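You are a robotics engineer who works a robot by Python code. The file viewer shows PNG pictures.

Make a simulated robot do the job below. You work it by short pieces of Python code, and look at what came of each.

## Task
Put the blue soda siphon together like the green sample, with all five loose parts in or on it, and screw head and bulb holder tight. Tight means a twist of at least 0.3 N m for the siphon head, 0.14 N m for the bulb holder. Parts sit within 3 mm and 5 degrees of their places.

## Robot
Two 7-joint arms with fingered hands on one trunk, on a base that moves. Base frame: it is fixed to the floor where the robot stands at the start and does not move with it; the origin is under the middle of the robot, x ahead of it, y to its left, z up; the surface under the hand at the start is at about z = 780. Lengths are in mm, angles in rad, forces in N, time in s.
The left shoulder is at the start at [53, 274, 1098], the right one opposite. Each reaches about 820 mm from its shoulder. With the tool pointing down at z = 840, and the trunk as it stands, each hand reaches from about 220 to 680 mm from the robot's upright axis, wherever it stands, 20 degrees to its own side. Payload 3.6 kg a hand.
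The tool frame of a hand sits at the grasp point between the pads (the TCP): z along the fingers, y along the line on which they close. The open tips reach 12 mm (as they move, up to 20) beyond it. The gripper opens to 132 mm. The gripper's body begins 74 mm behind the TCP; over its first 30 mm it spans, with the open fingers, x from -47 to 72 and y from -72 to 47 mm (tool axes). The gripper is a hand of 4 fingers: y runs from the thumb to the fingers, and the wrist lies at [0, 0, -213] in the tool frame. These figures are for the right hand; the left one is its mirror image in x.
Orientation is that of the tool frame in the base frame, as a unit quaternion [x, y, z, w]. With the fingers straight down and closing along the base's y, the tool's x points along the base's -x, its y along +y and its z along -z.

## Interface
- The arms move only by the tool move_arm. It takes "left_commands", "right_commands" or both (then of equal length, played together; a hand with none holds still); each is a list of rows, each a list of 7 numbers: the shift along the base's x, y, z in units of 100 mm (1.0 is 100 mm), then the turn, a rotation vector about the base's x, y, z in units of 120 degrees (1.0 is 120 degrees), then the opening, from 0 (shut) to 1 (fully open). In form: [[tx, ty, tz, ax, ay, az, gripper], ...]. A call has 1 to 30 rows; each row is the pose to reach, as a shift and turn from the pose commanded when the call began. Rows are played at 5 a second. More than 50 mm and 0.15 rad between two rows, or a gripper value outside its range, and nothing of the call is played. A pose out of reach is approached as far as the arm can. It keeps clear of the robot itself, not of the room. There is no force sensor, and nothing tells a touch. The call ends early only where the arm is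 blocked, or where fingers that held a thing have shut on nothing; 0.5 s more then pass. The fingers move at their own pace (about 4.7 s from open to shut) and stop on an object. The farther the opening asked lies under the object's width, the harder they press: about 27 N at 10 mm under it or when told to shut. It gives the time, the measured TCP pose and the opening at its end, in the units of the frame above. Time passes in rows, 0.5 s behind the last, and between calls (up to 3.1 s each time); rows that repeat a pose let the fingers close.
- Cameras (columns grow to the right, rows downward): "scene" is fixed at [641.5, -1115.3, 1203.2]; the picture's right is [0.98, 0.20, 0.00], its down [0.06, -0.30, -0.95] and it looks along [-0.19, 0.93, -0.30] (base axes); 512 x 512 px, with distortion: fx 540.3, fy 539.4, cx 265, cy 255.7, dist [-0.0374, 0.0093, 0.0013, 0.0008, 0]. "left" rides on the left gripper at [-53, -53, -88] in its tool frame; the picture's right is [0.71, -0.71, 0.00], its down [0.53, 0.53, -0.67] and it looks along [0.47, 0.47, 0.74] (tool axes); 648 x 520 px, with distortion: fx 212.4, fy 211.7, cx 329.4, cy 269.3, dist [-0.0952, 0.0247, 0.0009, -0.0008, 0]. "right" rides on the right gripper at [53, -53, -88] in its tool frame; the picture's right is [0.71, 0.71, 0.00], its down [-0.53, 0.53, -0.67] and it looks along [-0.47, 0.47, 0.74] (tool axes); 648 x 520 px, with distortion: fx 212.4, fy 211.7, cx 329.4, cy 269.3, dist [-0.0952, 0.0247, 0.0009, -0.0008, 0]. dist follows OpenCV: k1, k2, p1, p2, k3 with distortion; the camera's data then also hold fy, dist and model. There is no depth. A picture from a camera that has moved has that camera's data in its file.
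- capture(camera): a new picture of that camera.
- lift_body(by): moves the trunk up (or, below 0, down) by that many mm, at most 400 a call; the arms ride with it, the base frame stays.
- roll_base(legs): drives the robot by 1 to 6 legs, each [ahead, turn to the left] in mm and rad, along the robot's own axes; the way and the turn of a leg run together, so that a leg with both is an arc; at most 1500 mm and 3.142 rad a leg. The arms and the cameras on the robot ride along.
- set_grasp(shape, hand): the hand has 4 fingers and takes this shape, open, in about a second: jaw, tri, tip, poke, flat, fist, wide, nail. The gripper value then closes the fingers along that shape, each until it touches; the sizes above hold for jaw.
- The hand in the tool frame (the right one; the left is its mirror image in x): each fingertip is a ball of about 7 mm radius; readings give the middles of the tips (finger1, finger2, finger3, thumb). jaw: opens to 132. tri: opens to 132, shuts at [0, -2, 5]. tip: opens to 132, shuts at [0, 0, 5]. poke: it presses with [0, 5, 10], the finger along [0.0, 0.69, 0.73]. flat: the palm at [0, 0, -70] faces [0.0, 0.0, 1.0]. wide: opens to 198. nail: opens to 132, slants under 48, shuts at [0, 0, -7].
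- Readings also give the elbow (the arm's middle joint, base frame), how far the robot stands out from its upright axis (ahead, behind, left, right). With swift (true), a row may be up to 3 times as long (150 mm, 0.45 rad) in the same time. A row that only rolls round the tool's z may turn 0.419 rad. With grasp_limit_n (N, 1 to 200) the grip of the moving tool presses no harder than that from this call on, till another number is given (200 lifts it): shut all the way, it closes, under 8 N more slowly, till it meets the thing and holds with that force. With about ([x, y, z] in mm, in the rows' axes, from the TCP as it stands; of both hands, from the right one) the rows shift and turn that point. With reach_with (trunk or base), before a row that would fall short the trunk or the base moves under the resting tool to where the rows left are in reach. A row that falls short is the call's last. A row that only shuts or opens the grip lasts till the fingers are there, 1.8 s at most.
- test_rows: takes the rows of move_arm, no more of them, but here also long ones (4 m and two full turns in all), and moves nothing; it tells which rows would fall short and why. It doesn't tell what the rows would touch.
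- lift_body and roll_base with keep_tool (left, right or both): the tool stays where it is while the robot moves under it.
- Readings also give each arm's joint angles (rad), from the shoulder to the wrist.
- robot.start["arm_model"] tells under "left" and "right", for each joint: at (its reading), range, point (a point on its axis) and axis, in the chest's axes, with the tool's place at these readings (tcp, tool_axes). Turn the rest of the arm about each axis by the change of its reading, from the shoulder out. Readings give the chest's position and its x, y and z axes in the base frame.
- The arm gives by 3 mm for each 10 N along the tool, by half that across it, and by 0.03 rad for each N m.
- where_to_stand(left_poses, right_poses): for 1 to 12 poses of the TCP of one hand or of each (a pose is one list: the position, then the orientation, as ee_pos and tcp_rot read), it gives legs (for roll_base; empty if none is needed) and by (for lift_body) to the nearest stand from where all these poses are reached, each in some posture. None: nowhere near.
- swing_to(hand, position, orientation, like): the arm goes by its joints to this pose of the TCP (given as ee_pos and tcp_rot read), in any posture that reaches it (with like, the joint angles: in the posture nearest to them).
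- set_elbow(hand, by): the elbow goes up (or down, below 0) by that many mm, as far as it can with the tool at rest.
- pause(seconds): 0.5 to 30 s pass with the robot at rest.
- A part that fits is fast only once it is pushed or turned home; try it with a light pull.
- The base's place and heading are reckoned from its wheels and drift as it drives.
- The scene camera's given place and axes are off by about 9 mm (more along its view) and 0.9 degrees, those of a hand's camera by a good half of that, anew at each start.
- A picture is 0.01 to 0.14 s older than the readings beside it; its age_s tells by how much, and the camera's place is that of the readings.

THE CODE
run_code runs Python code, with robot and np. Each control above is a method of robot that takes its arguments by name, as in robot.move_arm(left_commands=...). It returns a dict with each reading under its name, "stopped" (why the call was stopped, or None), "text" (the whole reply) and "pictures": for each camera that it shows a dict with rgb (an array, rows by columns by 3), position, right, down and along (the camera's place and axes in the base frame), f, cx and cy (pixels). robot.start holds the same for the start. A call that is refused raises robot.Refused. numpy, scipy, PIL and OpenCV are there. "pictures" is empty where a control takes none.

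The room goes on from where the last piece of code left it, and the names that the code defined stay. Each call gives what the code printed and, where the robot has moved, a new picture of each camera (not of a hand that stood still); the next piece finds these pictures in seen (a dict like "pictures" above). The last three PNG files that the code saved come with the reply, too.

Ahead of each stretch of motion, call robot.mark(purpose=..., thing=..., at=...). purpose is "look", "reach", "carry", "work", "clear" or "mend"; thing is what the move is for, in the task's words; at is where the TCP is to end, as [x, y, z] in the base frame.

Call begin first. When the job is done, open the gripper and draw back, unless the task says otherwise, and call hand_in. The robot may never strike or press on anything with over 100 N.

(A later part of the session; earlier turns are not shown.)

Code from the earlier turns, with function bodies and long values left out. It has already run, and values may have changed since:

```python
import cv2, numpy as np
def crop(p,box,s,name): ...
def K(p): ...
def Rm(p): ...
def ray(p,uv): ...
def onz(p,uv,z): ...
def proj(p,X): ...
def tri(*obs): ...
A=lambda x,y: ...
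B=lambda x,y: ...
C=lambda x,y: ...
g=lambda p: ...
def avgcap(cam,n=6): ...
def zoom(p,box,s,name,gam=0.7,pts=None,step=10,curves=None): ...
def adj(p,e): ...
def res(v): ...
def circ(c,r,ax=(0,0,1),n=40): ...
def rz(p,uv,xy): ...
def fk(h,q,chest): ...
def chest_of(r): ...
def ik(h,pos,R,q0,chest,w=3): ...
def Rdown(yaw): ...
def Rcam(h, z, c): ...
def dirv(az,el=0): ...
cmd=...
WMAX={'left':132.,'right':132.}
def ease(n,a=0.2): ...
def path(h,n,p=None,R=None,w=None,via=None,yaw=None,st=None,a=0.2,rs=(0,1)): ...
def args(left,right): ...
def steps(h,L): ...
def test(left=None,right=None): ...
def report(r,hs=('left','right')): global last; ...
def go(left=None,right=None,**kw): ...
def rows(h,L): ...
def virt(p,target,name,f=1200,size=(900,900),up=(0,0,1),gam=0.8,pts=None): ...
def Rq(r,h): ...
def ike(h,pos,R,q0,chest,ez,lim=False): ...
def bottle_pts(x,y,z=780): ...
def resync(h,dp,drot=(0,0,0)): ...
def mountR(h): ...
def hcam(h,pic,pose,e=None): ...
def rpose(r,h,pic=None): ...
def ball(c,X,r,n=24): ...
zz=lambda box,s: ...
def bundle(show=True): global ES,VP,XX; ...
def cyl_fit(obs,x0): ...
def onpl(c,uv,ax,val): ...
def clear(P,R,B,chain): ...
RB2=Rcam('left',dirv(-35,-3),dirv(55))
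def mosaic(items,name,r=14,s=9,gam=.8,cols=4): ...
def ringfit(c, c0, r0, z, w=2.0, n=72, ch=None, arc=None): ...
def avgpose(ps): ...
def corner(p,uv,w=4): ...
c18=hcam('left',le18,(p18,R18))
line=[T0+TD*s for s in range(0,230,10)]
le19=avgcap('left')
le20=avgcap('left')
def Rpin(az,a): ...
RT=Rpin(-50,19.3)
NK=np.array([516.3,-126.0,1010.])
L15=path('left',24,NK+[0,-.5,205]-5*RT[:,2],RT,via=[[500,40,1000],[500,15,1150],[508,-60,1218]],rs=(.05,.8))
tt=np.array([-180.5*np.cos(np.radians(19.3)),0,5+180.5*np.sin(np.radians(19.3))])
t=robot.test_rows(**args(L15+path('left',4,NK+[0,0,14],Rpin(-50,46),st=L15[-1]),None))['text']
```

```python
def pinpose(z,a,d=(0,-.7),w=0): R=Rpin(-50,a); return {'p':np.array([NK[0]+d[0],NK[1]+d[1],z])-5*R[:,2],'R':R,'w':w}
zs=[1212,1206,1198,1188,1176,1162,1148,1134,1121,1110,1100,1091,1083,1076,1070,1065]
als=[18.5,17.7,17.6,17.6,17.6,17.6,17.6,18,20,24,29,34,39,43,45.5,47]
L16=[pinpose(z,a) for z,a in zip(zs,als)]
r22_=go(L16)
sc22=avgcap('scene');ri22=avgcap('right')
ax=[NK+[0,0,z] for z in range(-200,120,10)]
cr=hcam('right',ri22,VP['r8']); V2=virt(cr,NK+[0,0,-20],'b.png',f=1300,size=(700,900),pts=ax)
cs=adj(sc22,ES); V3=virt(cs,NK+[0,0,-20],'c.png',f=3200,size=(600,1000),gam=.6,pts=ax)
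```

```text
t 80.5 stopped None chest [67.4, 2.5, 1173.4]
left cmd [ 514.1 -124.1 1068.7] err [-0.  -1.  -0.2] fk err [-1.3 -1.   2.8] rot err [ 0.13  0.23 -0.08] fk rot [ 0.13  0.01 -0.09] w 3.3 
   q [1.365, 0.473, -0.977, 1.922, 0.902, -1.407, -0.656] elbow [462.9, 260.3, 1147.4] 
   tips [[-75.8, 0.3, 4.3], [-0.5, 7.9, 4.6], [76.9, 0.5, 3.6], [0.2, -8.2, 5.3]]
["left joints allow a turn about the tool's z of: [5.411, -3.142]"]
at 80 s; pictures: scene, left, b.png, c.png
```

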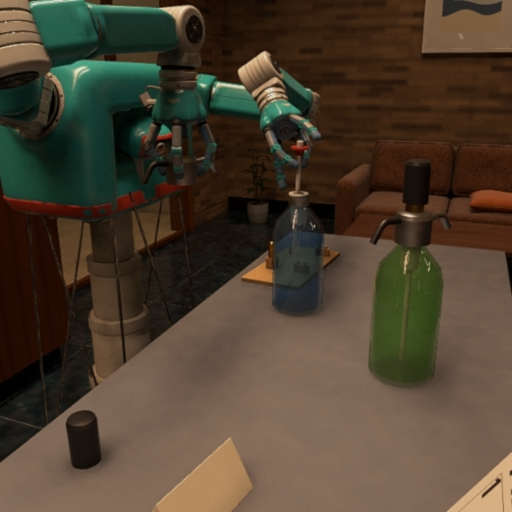

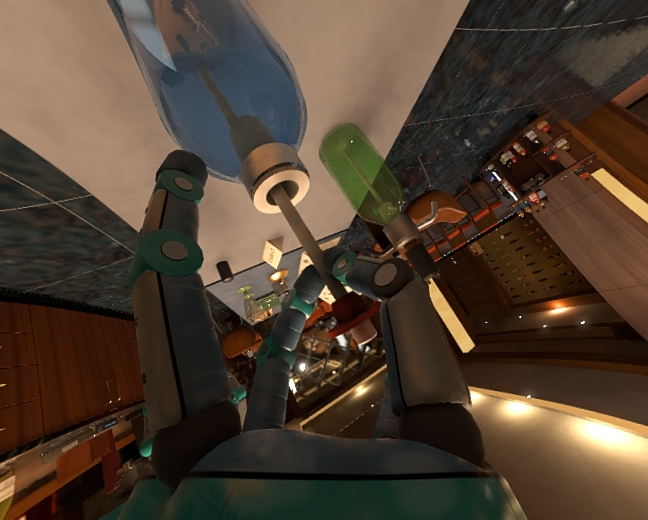

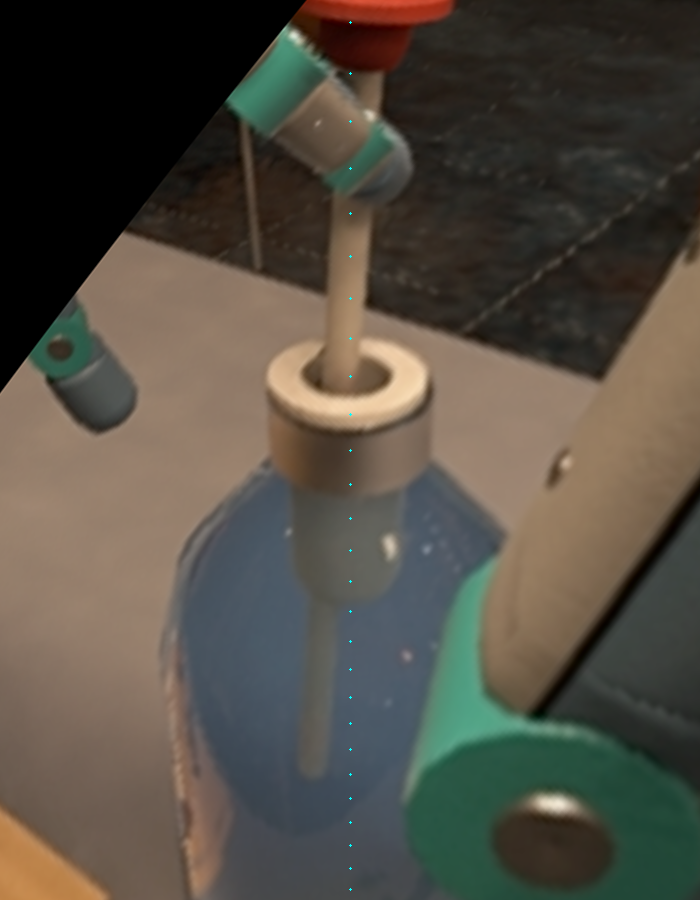

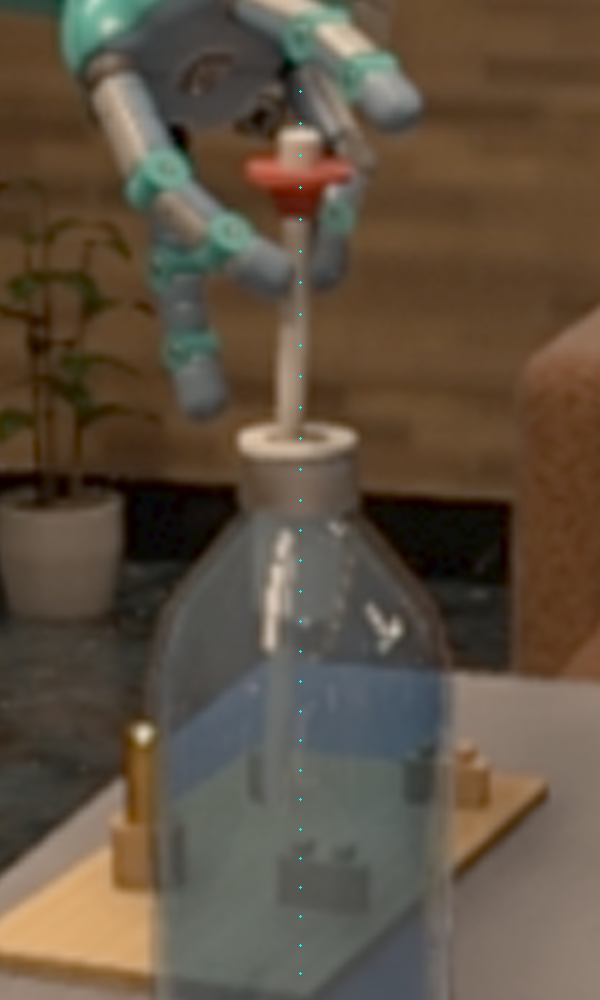

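```python
L17=[pinpose(z,a,(.5,1.7)) for z,a in[(1060,45),(1052,43),(1042,42.7),(1032,42.7),(1025,42.7),(1021,42.7)]]
L17+=[dict(L17[-1]),dict(L17[-1],w=46)]
robot.mark(purpose='carry',thing='riser tube',at=list(L17[-1]['p']))
r23_=go(L17)
sc23=avgcap('scene');ri23=avgcap('right')
cr=hcam('right',ri23,VP['r8']); V2=virt(cr,NK+[0,0,0],'b.png',f=2500,size=(700,700),pts=ax)
cs=adj(sc23,ES); V3=virt(cs,NK+[0,0,-80],'c.png',f=3200,size=(600,1000),gam=.6,pts=ax)
```

```text
t 83.5 stopped None chest [67.3, 2.5, 1173.4]
left cmd [ 514.4 -121.5 1024.4] err [-1.4  0.4 -0.1] fk err [-0.1  1.2  1.5] rot err [-0.13  0.23 -0.22] fk rot [-0.03  0.17 -0.05] w 45.0 
   q [1.241, 0.494, -1.049, 1.983, 0.716, -1.307, -0.618] elbow [452.6, 280.3, 1107.3] 
   tips [[-96.5, 0.0, -8.3], [-0.5, 30.3, 5.0], [93.4, -0.1, -8.3], [-0.4, -29.1, 5.2]]
["left joints allow a turn about the tool's z of: [4.538, -2.618]"]
at 84 s; pictures: scene, left, b.png, c.png
```

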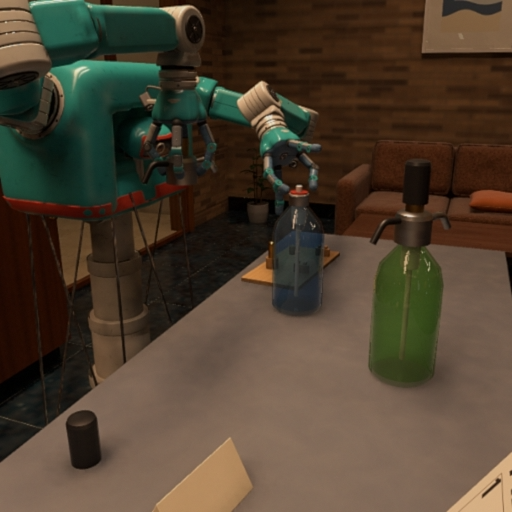

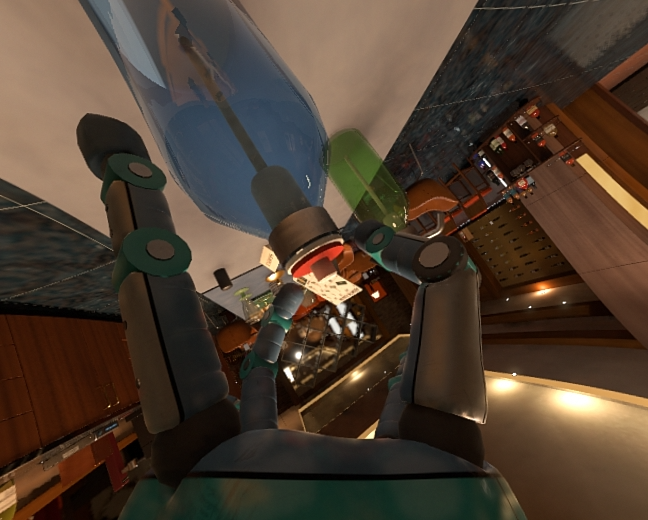

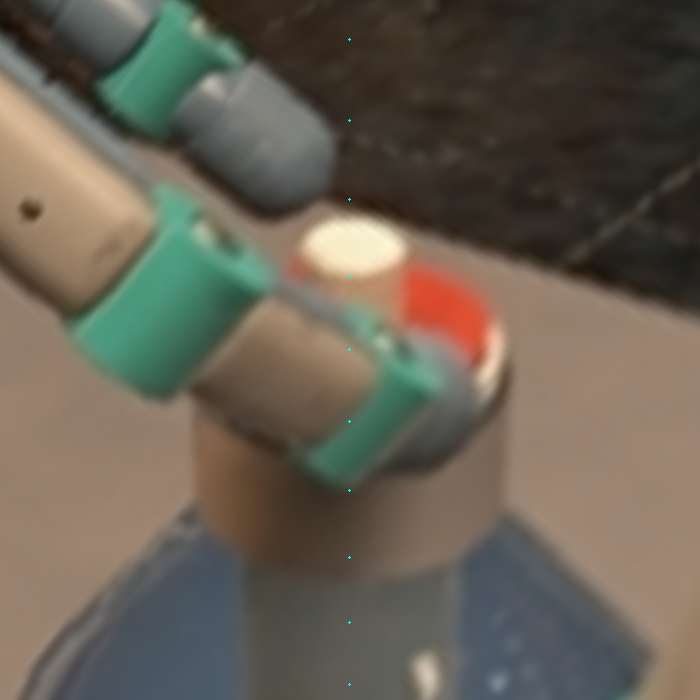

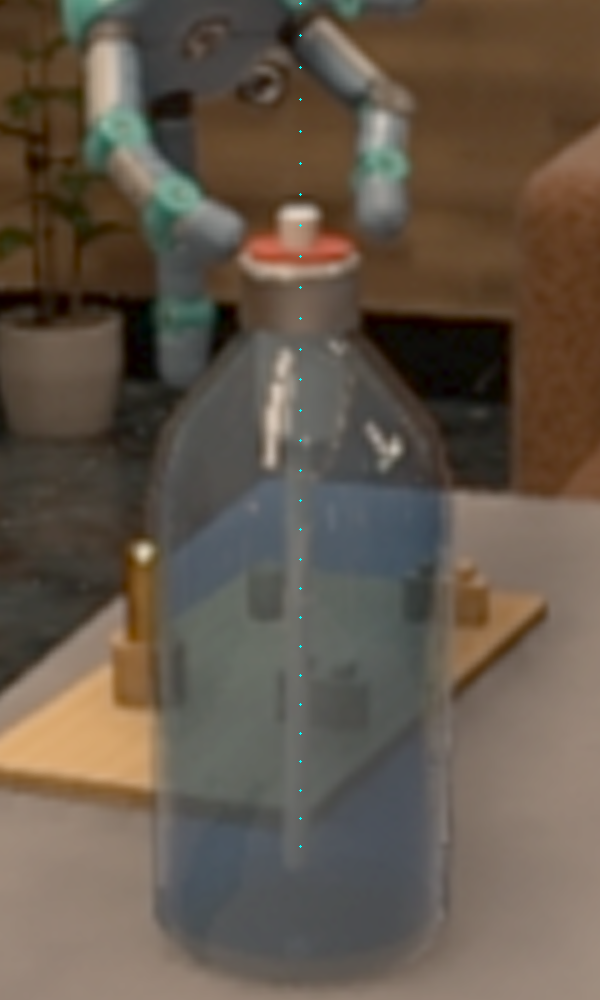

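```python
PBo=np.array([516.0,-126.0,869.])
L18=path('left',12,PBo-75*dirv(-35)+[0,0,46],RB2,w=100,via=[[478,-90,1025]],rs=(.1,1))
PH=PBo-13*dirv(-35)
t=robot.test_rows(**args(L18+path('left',3,PH,st=L18[-1]),None))['text']; print(t,steps('left',L18))
B0=np.array([516,-126.])
def rb(z): return np.interp(z,[780,925,953,985,1010,1011,1025,1026],[50,50,44,19,19,7,7,-50])
print([round(min(np.linalg.norm((k['p']+k['R']@tp)[:2]-B0)-rb((k['p']+k['R']@tp)[2])-8 for tp in r23_['left_fingertips']),0) for k in L18])
if t.startswith('every') and steps('left',L18)[1]<.15:
    robot.mark(purpose='reach',thing='blue soda siphon bottle',at=list(PH))
    r24_=go(L18,grasp_limit_n=200)
    r24_=robot.set_grasp(shape='wide',hand='left'); WMAX['left']=198.; cmd['left']['w']=198.; report(r24_)
```

```text
every row is in reach
left fingertips at the last pose, as now bent (base frame): [[535.0, -58.0, 803.0], [496.0, -137.0, 848.0], [463.0, -170.0, 937.0], [522.0, -104.0, 890.0]] (np.float64(22.9), 0.11)
[np.float64(15.0), np.float64(20.0), np.float64(31.0), np.float64(45.0), np.float64(50.0), np.float64(42.0), np.float64(45.0), np.float64(33.0), np.float64(22.0), np.float64(18.0), np.float64(17.0), np.float64(16.0)]
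t 86.9 stopped None chest [67.3, 2.6, 1172.8]
left cmd [454.6 -83.  915. ] err [ 0.8  1.7 -1.4] fk err [0.3 1.4 1. ] rot err [-0.31 -0.02  0.07] fk rot [-0.3   0.02 -0.02] w 99.7 
   q [1.063, 0.389, -1.819, 2.018, -0.677, -1.569, -0.496] elbow [419.5, 273.0, 1022.9] 
   tips [[-90.8, -0.6, -5.4], [0.7, 57.4, 4.7], [95.2, -0.3, -8.0], [-0.3, -56.6, 6.1]]
["left joints allow a turn about the tool's z of: [2.443, -5.061]"]
t 87.8 stopped None chest [67.2, 2.5, 1172.8]
left cmd [454.6 -83.  915. ] err [ 0.9  1.6 -1. ] fk err [0.3 1.2 1.4] rot err [-0.3   0.04 -0.07] fk rot [-0.3   0.1   0.02] w 195.4 
   q [1.063, 0.389, -1.817, 2.019, -0.675, -1.569, -0.497] elbow [419.5, 273.0, 1022.9] 
   tips [[-103.1, 0.0, -17.1], [0.3, 104.6, -17.0], [103.6, -0.3, -15.4], [-0.1, -103.3, -16.9]]
right cmd [ 340. -275. 1075.] err [ 0.6  1.4 -0.9] fk err [0.7 0.2 1.3] rot err [ 0.    0.   -0.09] fk rot [-0.   -0.07 -0.15] w 48.3 
   q [1.496, 1.251, -1.035, 2.306, -1.243, 1.648, -2.124] elbow [220.5, -535.9, 1258.8] 
   tips [[28.1, -0.1, 4.3], [0.2, 27.9, 4.0], [-27.4, 0.4, 4.5], [-0.1, -29.2, 3.1]]
at 88 s; pictures: scene, left
```

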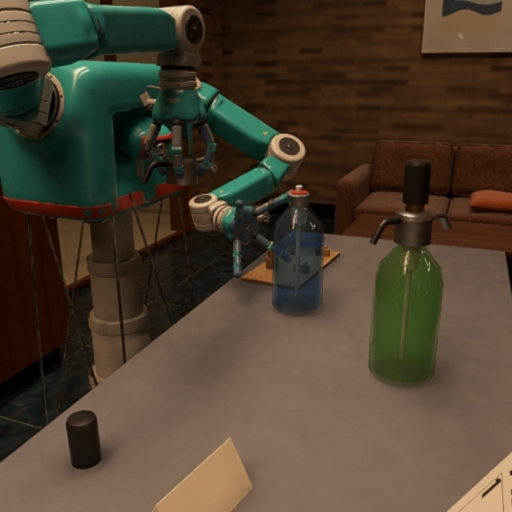

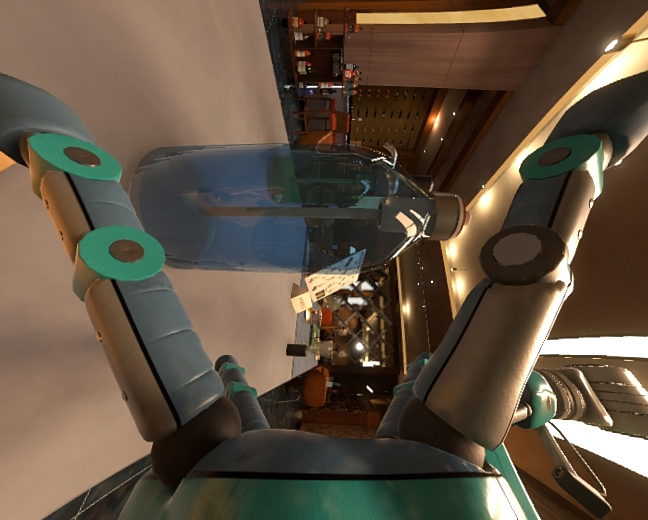

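```python
ri24=avgcap('right'); sc24=avgcap('scene')
cr=hcam('right',ri24,VP['r8']); V2=virt(cr,NK+[0,0,0],'a.png',f=2500,size=(700,600),pts=ax)
robot.mark(purpose='reach',thing='blue soda siphon bottle',at=list(PH))
r=robot.set_elbow(hand='left',by=-140); report(r,['left'])
L19=path('left',8,PH+[-.5,-.8,0.5],w=180); L19+=[dict(L19[-1],w=0)]*6
R19=path('right',14,[516,-126.3,1062],Rdown(326),via=[[440,-190,1082]])
t=robot.test_rows(**args(L19,R19+path('right',3,[516,-126.3,1010],st=R19[-1])))['text']; print(t,steps('right',R19))
```

```text
t 89.6 stopped None chest [67.3, 2.5, 1173.3]
left cmd [454.6 -83.  915. ] err [ 1.4  0.8 -0.8] fk err [1.1 0.9 1. ] rot err [-0.18  0.05  0.02] fk rot [-0.22  0.1   0.1 ] w 195.8 
   q [0.33, 0.323, -1.166, 2.011, -0.925, -0.948, -1.101] elbow [255.9, 325.5, 890.3] 
   tips [[-103.8, -0.1, -17.7], [0.1, 103.9, -18.6], [102.6, -0.4, -16.8], [-0.3, -104.3, -18.0]]
right hand would fall short: row 14, 15, 16, 17 (row 14: joint 7 at its end (1 is at the shoulder); short by 3.0 mm and 0.017 rad; another posture of the arm reaches the last pose; with reach_with the robot looks for a place from which the rows are in reach)
left fingertips at the last pose, as now bent (base frame): [[529.0, -46.0, 797.0], [445.0, -167.0, 797.0], [452.0, -171.0, 943.0], [536.0, -50.0, 945.0]]
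right fingertips at the last pose, as now bent (base frame): [[494.0, -110.0, 1007.0], [533.0, -102.0, 1007.0], [540.0, -141.0, 1007.0], [501.0, -149.0, 1007.0]] (np.float64(20.1), 0.065)
at 90 s; pictures: scene, a.png
```

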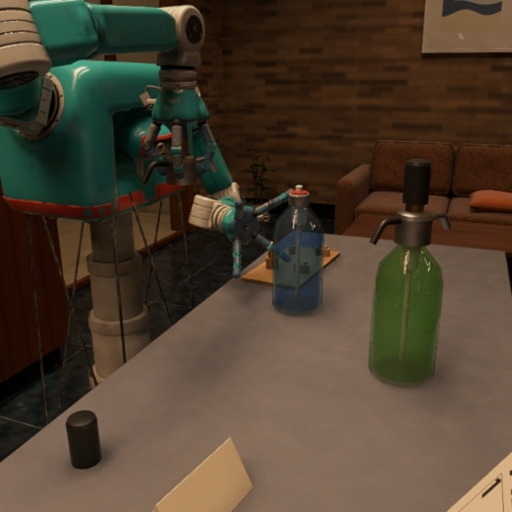

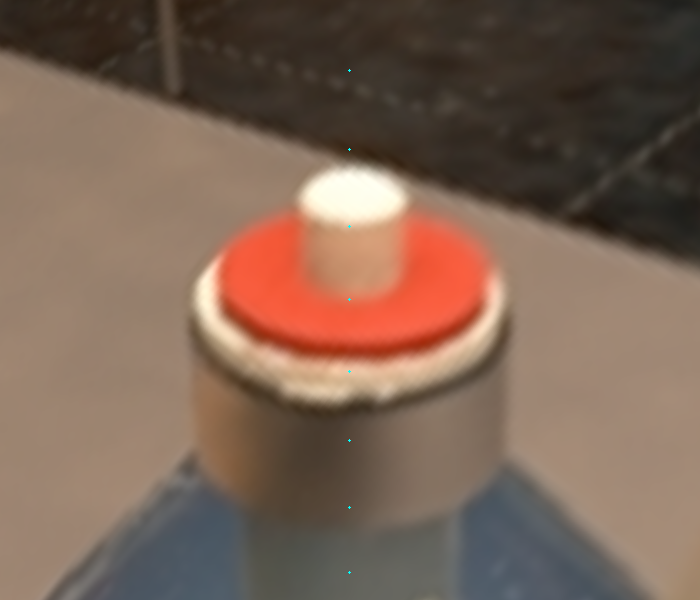

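```python
R19=path('right',14,[516,-126.3,1062],Rdown(312),via=[[440,-190,1082]])
t=robot.test_rows(**args(L19,R19+path('right',3,[516,-126.3,1010],st=R19[-1])))['text']; print(t)
if t.startswith('every'):
    robot.mark(purpose='carry',thing='siphon head',at=[516,-126.3,1020])
    r25_=go(L19,R19)
    sc25=avgcap('scene');ri25=avgcap('right');le25=avgcap('left')
    cl=hcam('left',le25,rpose(r25_,'left')); V1=virt(cl,NK+[0,0,20],'a.png',f=1400,size=(700,700),pts=ax)
    Z2=zoom(ri25,(260,140,400,260),7,'b.png')
    cs=adj(sc25,ES); V3=virt(cs,NK+[0,0,25],'c.png',f=7000,size=(700,800),gam=.6,pts=ax)
```

```text
every row is in reach
left fingertips at the last pose, as now bent (base frame): [[529.0, -46.0, 797.0], [445.0, -167.0, 797.0], [452.0, -171.0, 943.0], [536.0, -50.0, 945.0]]
right fingertips at the last pose, as now bent (base frame): [[498.0, -105.0, 1007.0], [538.0, -107.0, 1007.0], [536.0, -146.0, 1007.0], [495.0, -145.0, 1007.0]]
t 92.9 stopped None chest [67.2, 2.7, 1173.3]
left cmd [ 504.9 -119.3  869.5] err [-0.1 -0.3  1.2] fk err [0.  0.9 3.5] rot err [-0.2   0.07  0.21] fk rot [-0.32 -0.02  0.11] w 146.0 
   q [0.407, 0.216, -1.122, 1.688, -1.009, -0.81, -0.916] elbow [274.3, 285.8, 890.9] 
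   tips [[-101.8, -0.4, -15.5], [0.6, 73.5, 4.9], [85.4, -0.5, -3.6], [-0.1, -76.5, 3.3]]
right cmd [ 516.  -126.3 1062. ] err [-0.8 -0.2 -0.9] fk err [-0.6  0.7  1.8] rot err [-0.24 -0.27 -0.16] fk rot [-0.07 -0.27 -0.05] w 47.9 
   q [1.642, 0.545, -1.166, 1.461, -1.471, 1.705, -2.782] elbow [359.0, -364.7, 1235.5] 
   tips [[28.1, -0.1, 4.3], [0.2, 27.9, 4.0], [-27.4, 0.4, 4.5], [-0.1, -29.2, 3.1]]
["left joints allow a turn about the tool's z of: [3.316, -2.094]", "right joints allow a turn about the tool's z of: [6.283, -0.175]"]
at 93 s; pictures: scene, right, left, a.png, b.png, c.png
```

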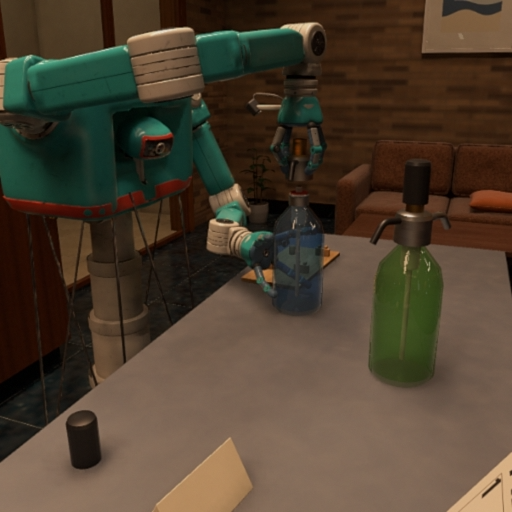

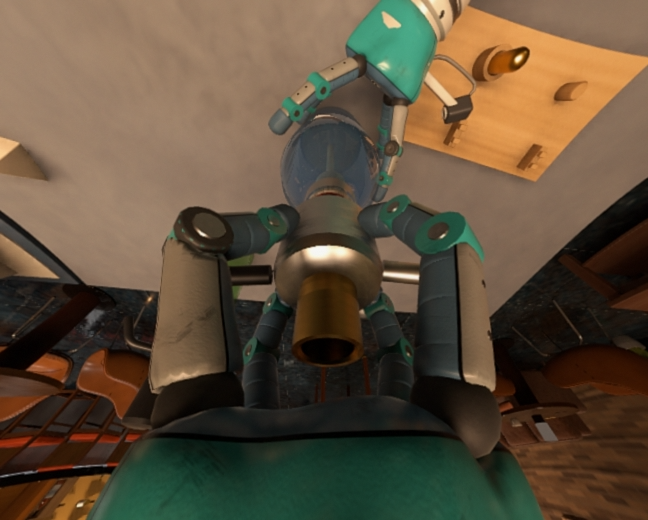

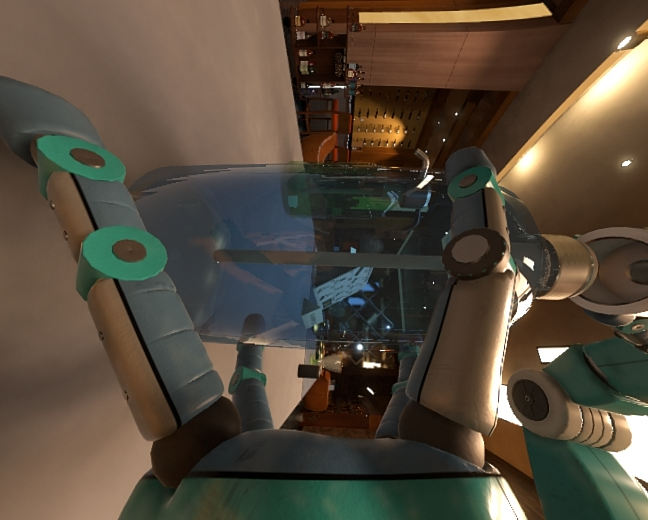

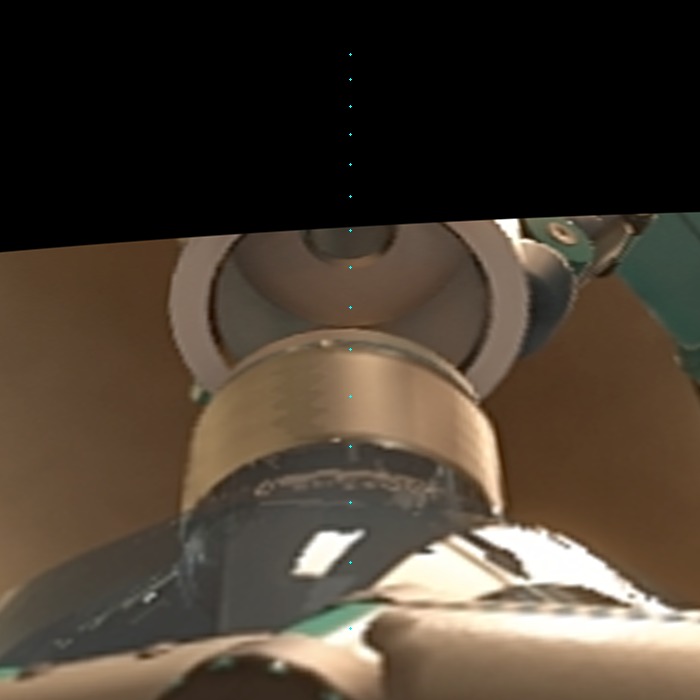

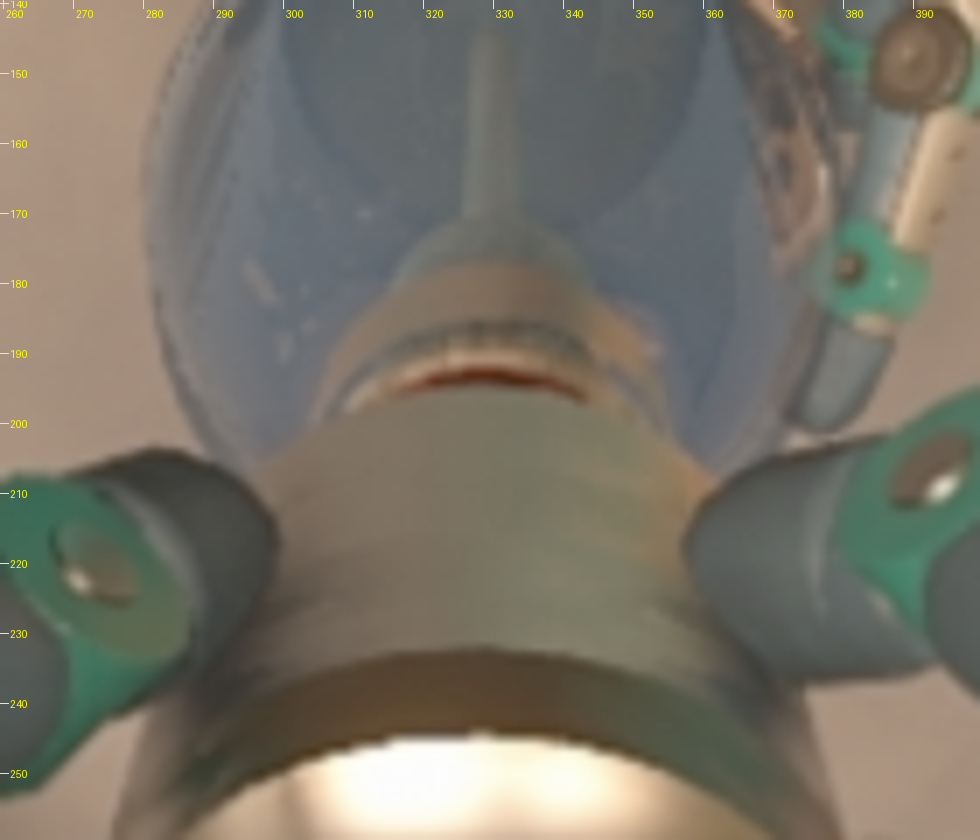

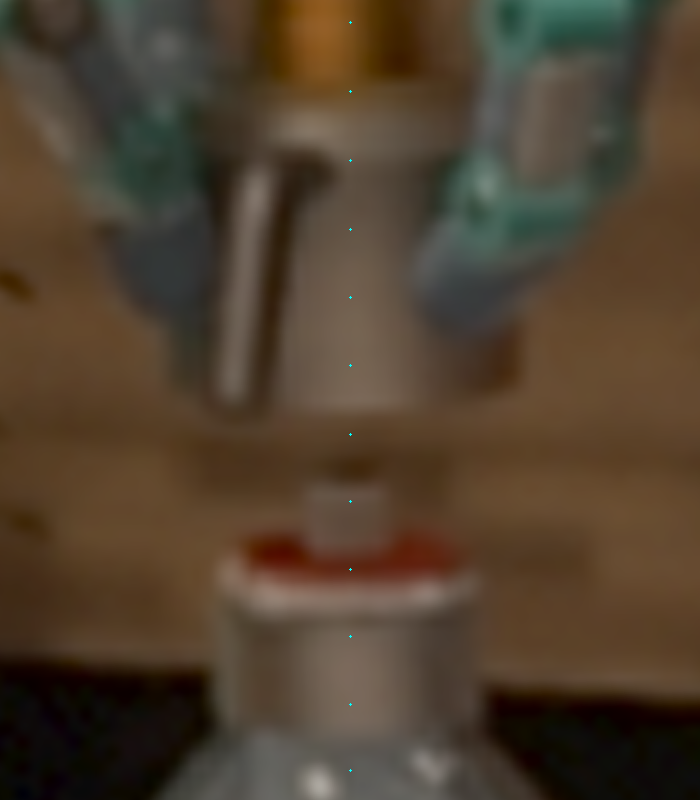

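```python
r=robot.pause(seconds=0.5); report(r)
le=avgcap('left',2); zoom(le,(0,0,648,520),2,'a.png',step=50)
p,R=rpose(r,'left'); print([ (p+R@t).round(1) for t in r['left_fingertips']])
ri_=avgcap('right'); zoom(ri_,(250,20,480,220),4,'b.png')
```

```text
t 93.4 stopped None chest [67.2, 2.8, 1173.3]
left cmd [ 504.9 -119.3  869.5] err [-0.4 -0.1  1.2] fk err [-0.3  1.3  3. ] rot err [-0.33  0.    0.27] fk rot [-0.43  0.06  0.16] w 144.1 
   q [0.405, 0.216, -1.122, 1.688, -1.011, -0.81, -0.913] elbow [274.3, 285.8, 890.9] 
   tips [[-102.1, 0.1, -16.0], [0.6, 73.5, 4.9], [80.3, 0.3, 0.8], [-0.4, -76.7, 3.5]]
right cmd [ 516.  -126.3 1062. ] err [-1.  -0.3 -0.9] fk err [-0.7  1.   1.9] rot err [-0.14 -0.31 -0.16] fk rot [ 0.01 -0.35 -0.1 ] w 47.9 
   q [1.642, 0.546, -1.166, 1.463, -1.471, 1.703, -2.78] elbow [359.0, -364.7, 1235.5] 
   tips [[28.1, -0.1, 4.3], [0.2, 27.9, 4.0], [-27.4, 0.4, 4.5], [-0.1, -29.2, 3.1]]
[array([529.9, -48.7, 799.1]), array([ 476.9, -163.3,  819.5]), array([ 475.6, -167.3,  927.7]), array([541.3, -77.2, 924.3])]
at 93 s; pictures: scene, a.png, b.png
```

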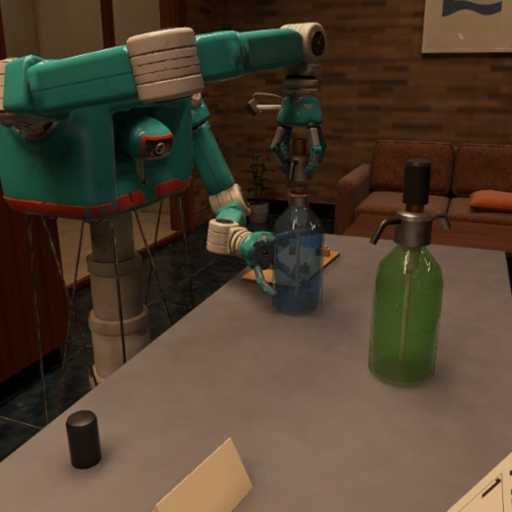

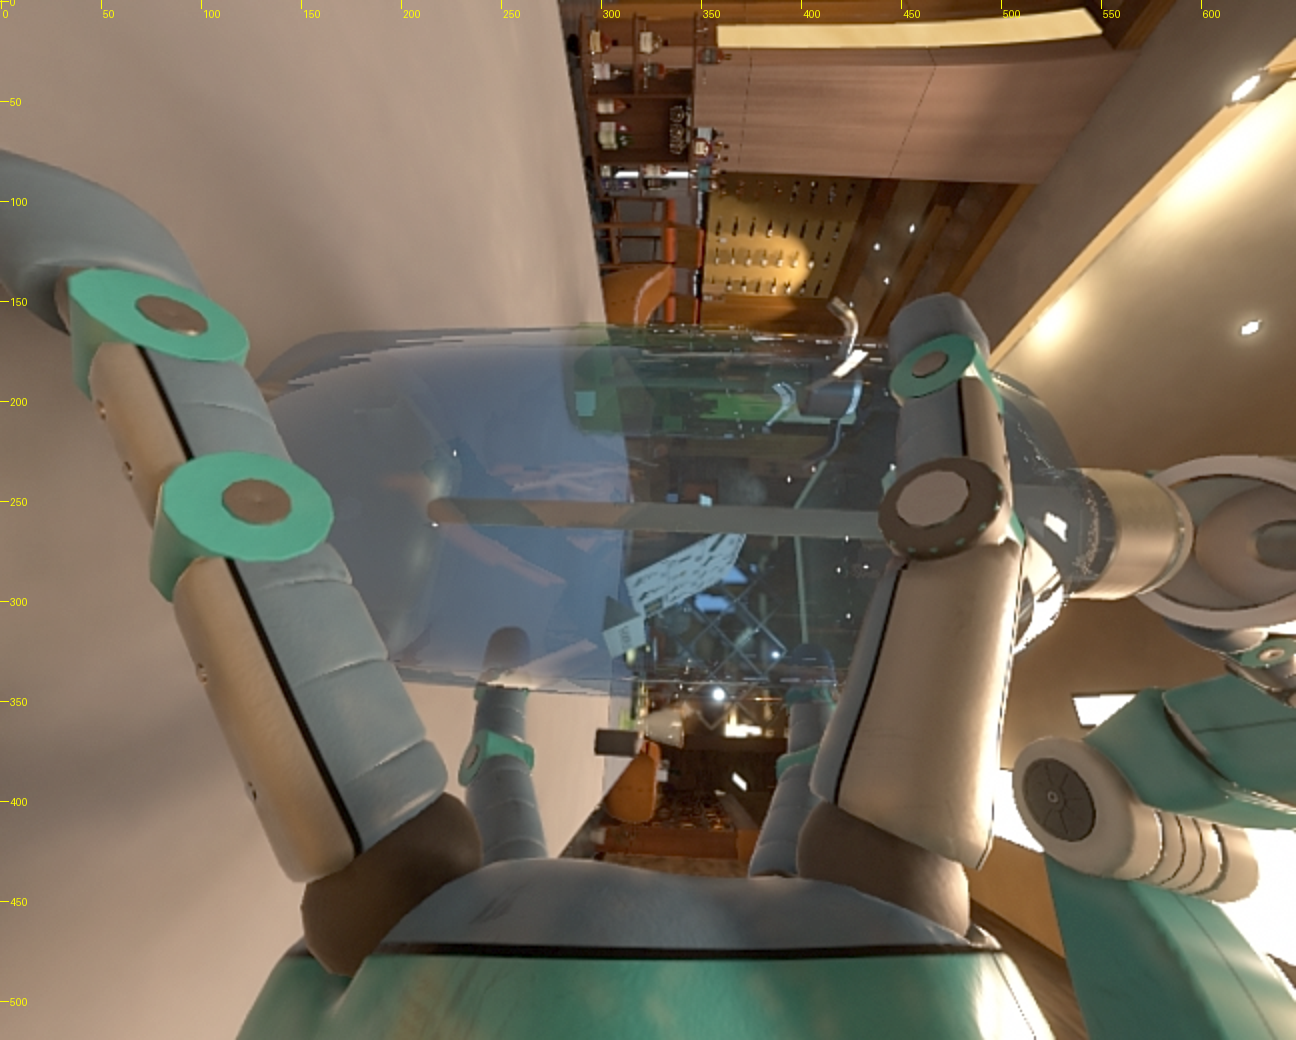

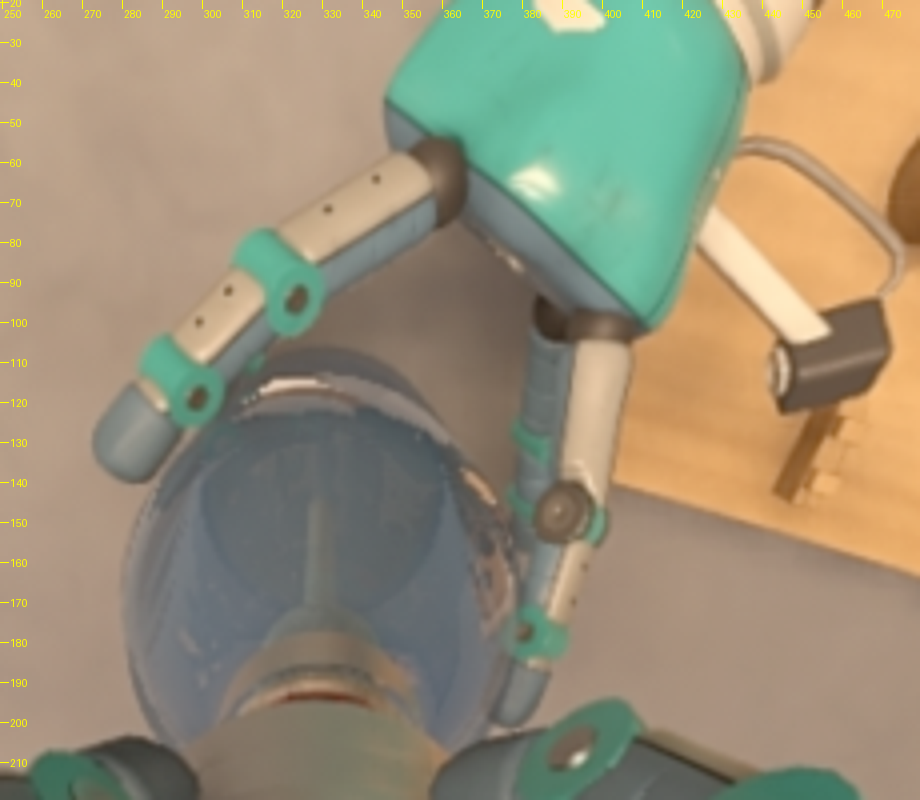

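```python
r=robot.pause(seconds=1.5); report(r,['left'])
```

```text
t 94.9 stopped None chest [66.7, 2.7, 1173.3]
left cmd [ 504.9 -119.3  869.5] err [-2.4 -1.   1.7] fk err [-3.2 -0.2  3.7] rot err [-1.17  0.85 -0.64] fk rot [-1.2   0.85 -0.49] w 130.7 
   q [0.403, 0.218, -1.122, 1.696, -1.0, -0.801, -0.906] elbow [270.9, 287.3, 891.7] 
   tips [[-77.6, -0.3, 2.9], [-0.2, 64.2, 7.8], [68.8, 0.3, 5.3], [-0.1, -76.0, 3.7]]
at 95 s; pictures: scene, left
```

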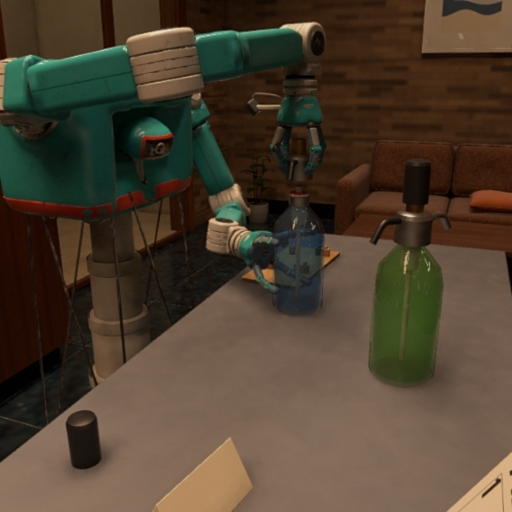

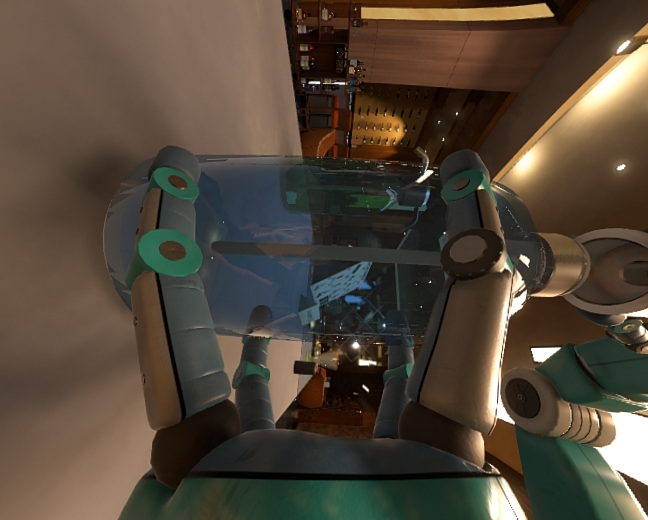

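```python
r26_=r
sc26=avgcap('scene',8);ri26=avgcap('right');le26=avgcap('left')
def shift(p,q,box):
    a=cv2.cvtColor(p['rgb'],cv2.COLOR_RGB2GRAY).astype('f');b=cv2.cvtColor(q['rgb'],cv2.COLOR_RGB2GRAY).astype('f')
    x0,y0,x1,y1=box; W=np.array([[1,0,x0],[0,1,y0]],'f')
    cc,W=cv2.findTransformECC(a[y0:y1,x0:x1].copy(),b,W,cv2.MOTION_TRANSLATION,(3,100,1e-5),None,1); return np.array([W[0,2]-x0,W[1,2]-y0]),round(cc,2)
print('neck',shift(sc25,sc26,(289,188,309,207)),'24',shift(sc24,sc25,(289,188,309,207)),'base',shift(sc25,sc26,(285,296,325,318)),shift(sc24,sc25,(285,296,325,318)))
print('right view neck',shift(ri25,ri26,(305,170,355,192)))
cl=hcam('left',le26,rpose(r26_,'left')); V1=virt(cl,NK+[0,0,20],'a.png',f=1400,size=(700,700),pts=ax)
Z2=zoom(ri26,(260,100,400,260),6,'b.png')
cs=adj(sc26,ES); V3=virt(cs,NK+[0,0,-80],'c.png',f=3200,size=(600,1000),gam=.6,pts=ax)
```

```text
neck (array([-0.1,  0.1], dtype=float32), 0.96) 24 (array([0.13, 0.29], dtype=float32), 0.37) base (array([0.37, 0.04], dtype=float32), 0.98) (array([ 0.02, -0.07], dtype=float32), 0.99)
right view neck (array([-2.36,  2.01], dtype=float32), 0.79)
at 95 s; pictures: a.png, b.png, c.png
```

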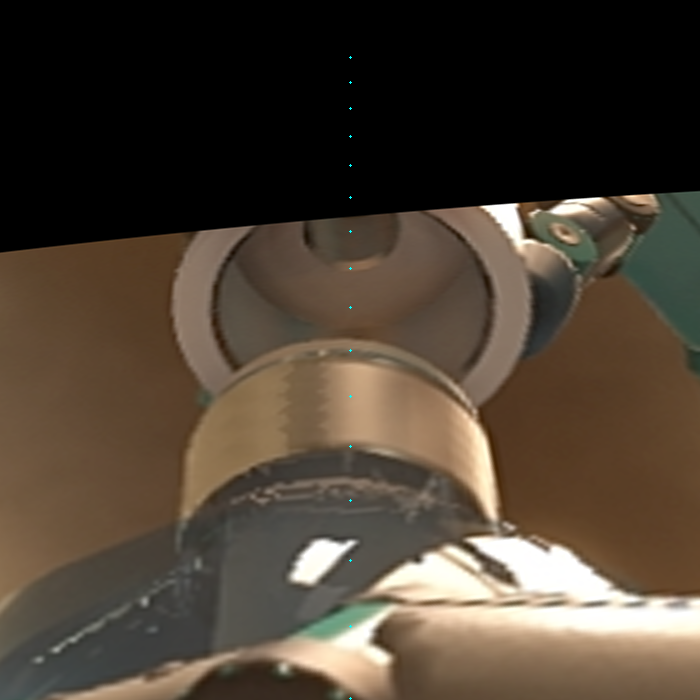

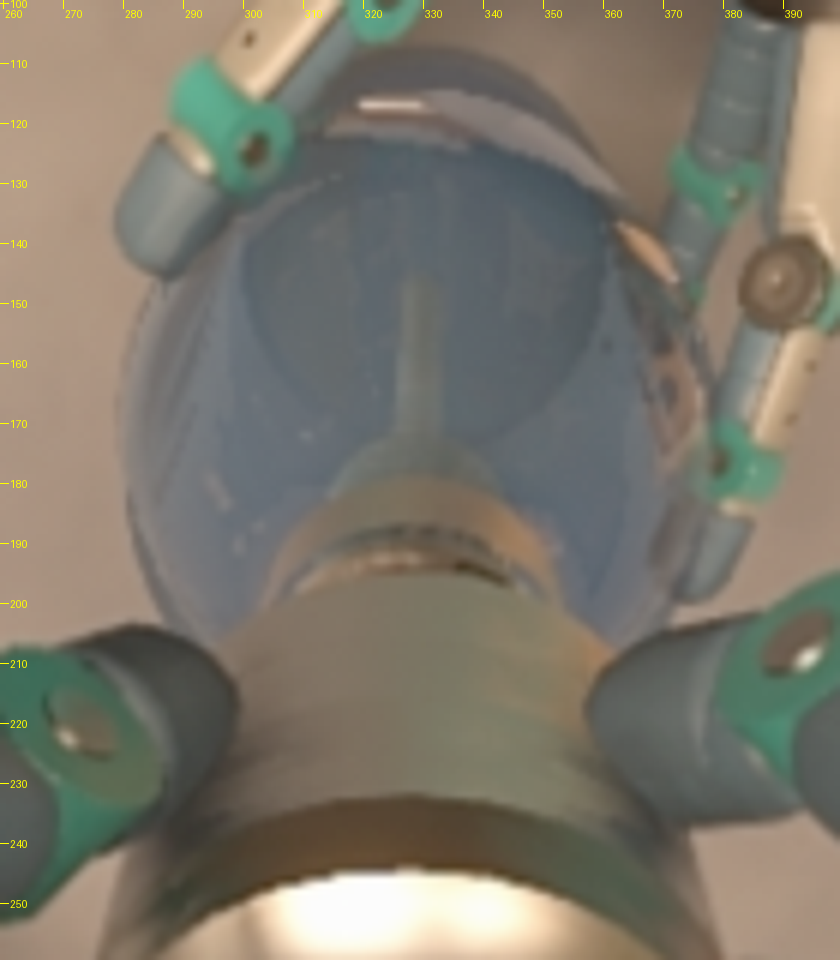

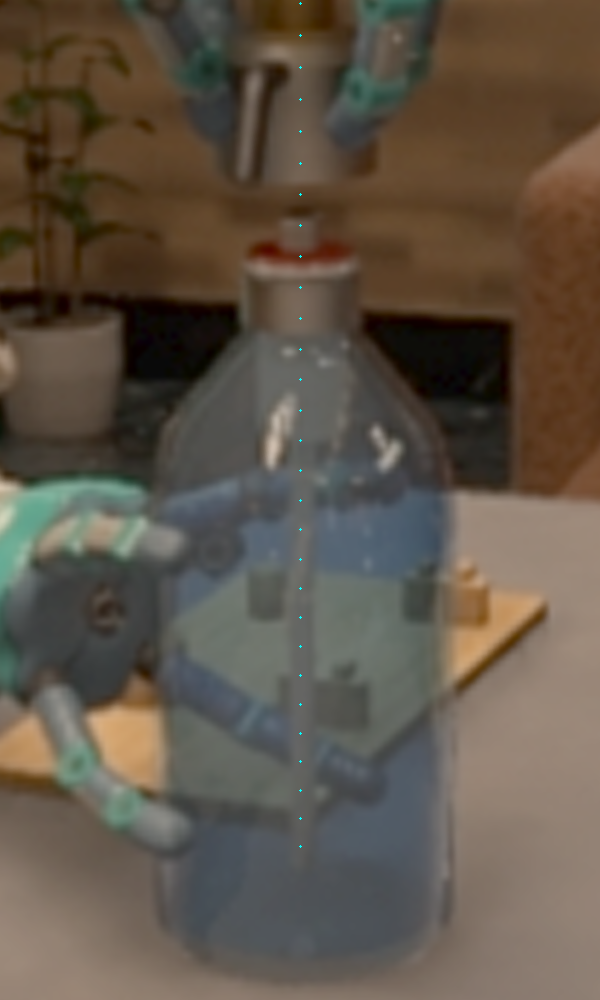

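```python
R20=path('right',10,[517.5,-126.1,1021],via=[[517.5,-126.1,1052]],a=.4)
r27_=go(None,R20); report(r27_,['left'])
def look(r,zc=1010):
    global scN,leN,riN
    scN=avgcap('scene');leN=avgcap('left');riN=avgcap('right')
    cl=hcam('left',leN,rpose(r,'left')); virt(cl,[NK[0],NK[1],1010],'a.png',f=1400,size=(700,600),pts=ax)
    virt(adj(scN,ES),[NK[0],NK[1],zc],'c.png',f=7000,size=(800,800),gam=.6,pts=[NK+[0,0,z] for z in range(-60,160,10)])
look(r27_)
```

```text
t 97.4 stopped None chest [66.9, 2.6, 1173.3]
right cmd [ 517.5 -126.1 1021. ] err [0.7 0.5 2.7] fk err [0.6 0.1 4.3] rot err [ 0.06 -0.15 -0.05] fk rot [ 0.   -0.19 -0.2 ] w 47.9 
   q [1.583, 0.531, -1.203, 1.471, -1.522, 1.648, -2.782] elbow [358.3, -366.6, 1215.7] 
   tips [[28.1, -0.1, 4.3], [0.2, 27.9, 4.0], [-27.4, 0.4, 4.5], [-0.1, -29.2, 3.1]]
["right joints allow a turn about the tool's z of: [5.76, -0.175]"]
t 97.4 stopped None chest [66.9, 2.6, 1173.3]
left cmd [ 504.9 -119.3  869.5] err [-2.3 -0.9  1.2] fk err [-2.5 -0.5  4.4] rot err [-1.42  0.73 -0.19] fk rot [-1.42  0.64 -0.35] w 130.8 
   q [0.403, 0.216, -1.121, 1.693, -1.009, -0.801, -0.899] elbow [268.2, 285.5, 889.8] 
   tips [[-77.6, -0.3, 2.9], [0.1, 65.5, 8.5], [68.8, 0.3, 5.3], [-0.3, -74.9, 3.7]]
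at 97 s; pictures: scene, right, a.png, c.png
```

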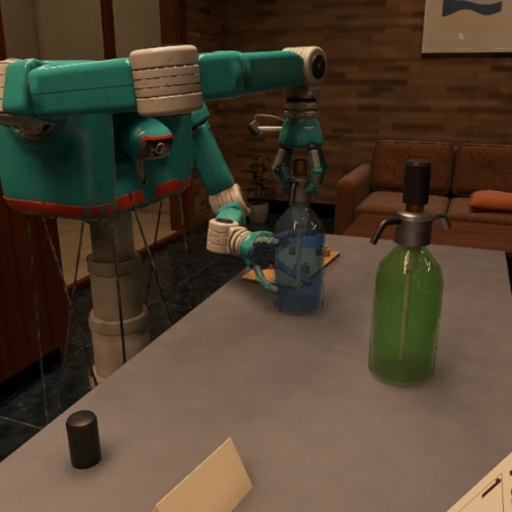

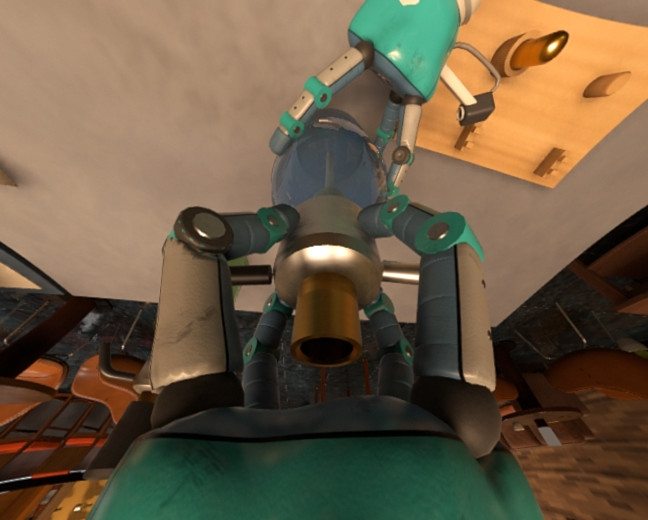

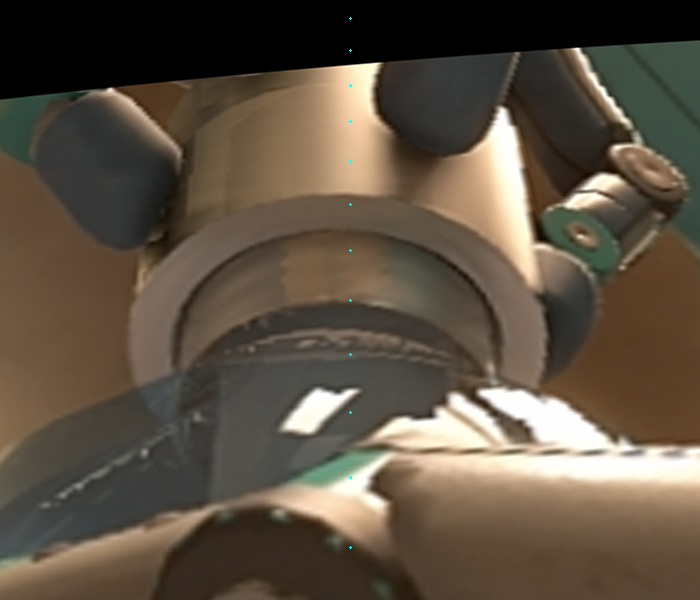

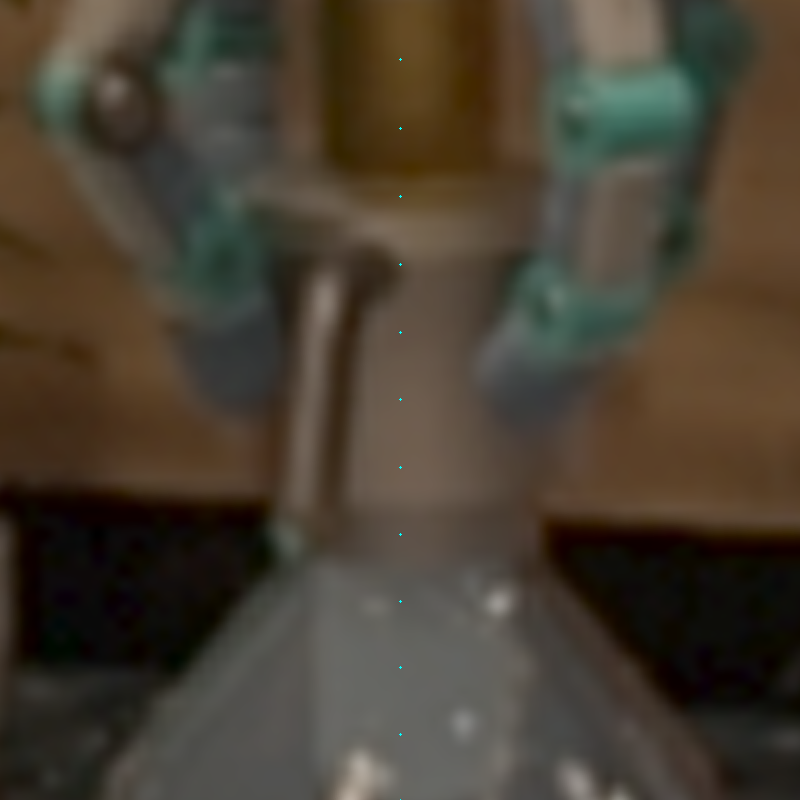

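```python
robot.mark(purpose='work',thing='siphon head',at=[517.5,-126.1,1018])
R21=path('right',22,[517.5,-126.1,1018],yaw=-320)
print(steps('right',R21)); t=robot.test_rows(**args(None,R21))['text']; print(t)
if t.startswith('every'):
    try:
        r28_=go(None,R21); report(r28_,['left']); look(r28_)
    except robot.Refused as e: print('refused',e)
```

```text
(np.float64(0.2), 0.306)
every row is in reach
right fingertips at the last pose, as now bent (base frame): [[491.0, -121.0, 1015.0], [522.0, -97.0, 1015.0], [546.0, -129.0, 1015.0], [514.0, -154.0, 1015.0]]
t 102.3 stopped None chest [66.1, 2.7, 1172.2]
right cmd [ 517.5 -126.1 1018. ] err [ 1.8 -0.1  2.5] fk err [-1.   1.3  5.4] rot err [ 0.33 -0.14  0.09] fk rot [ 0.39 -0.09  0.05] w 48.1 
   q [1.724, 0.572, -1.417, 1.477, -1.358, 1.48, 2.779] elbow [354.6, -363.3, 1253.3] 
   tips [[28.1, -0.1, 4.3], [0.2, 27.9, 4.0], [-27.4, 0.4, 4.5], [-0.1, -29.2, 3.1]]
["right joints allow a turn about the tool's z of: [0.175, -5.76]"]
t 102.3 stopped None chest [66.1, 2.7, 1172.2]
left cmd [ 504.9 -119.3  869.5] err [-1.5  0.1  2. ] fk err [-2.3  0.3  5.4] rot err [-1.22  0.49 -0.  ] fk rot [-1.18  0.41 -0.06] w 131.7 
   q [0.405, 0.216, -1.119, 1.698, -1.004, -0.808, -0.911] elbow [272.1, 288.4, 887.1] 
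   tips [[-77.2, 0.1, 3.9], [-0.9, 66.0, 6.9], [70.5, -0.1, 6.1], [-0.1, -74.2, 4.8]]
at 102 s; pictures: scene, right, a.png, c.png
```

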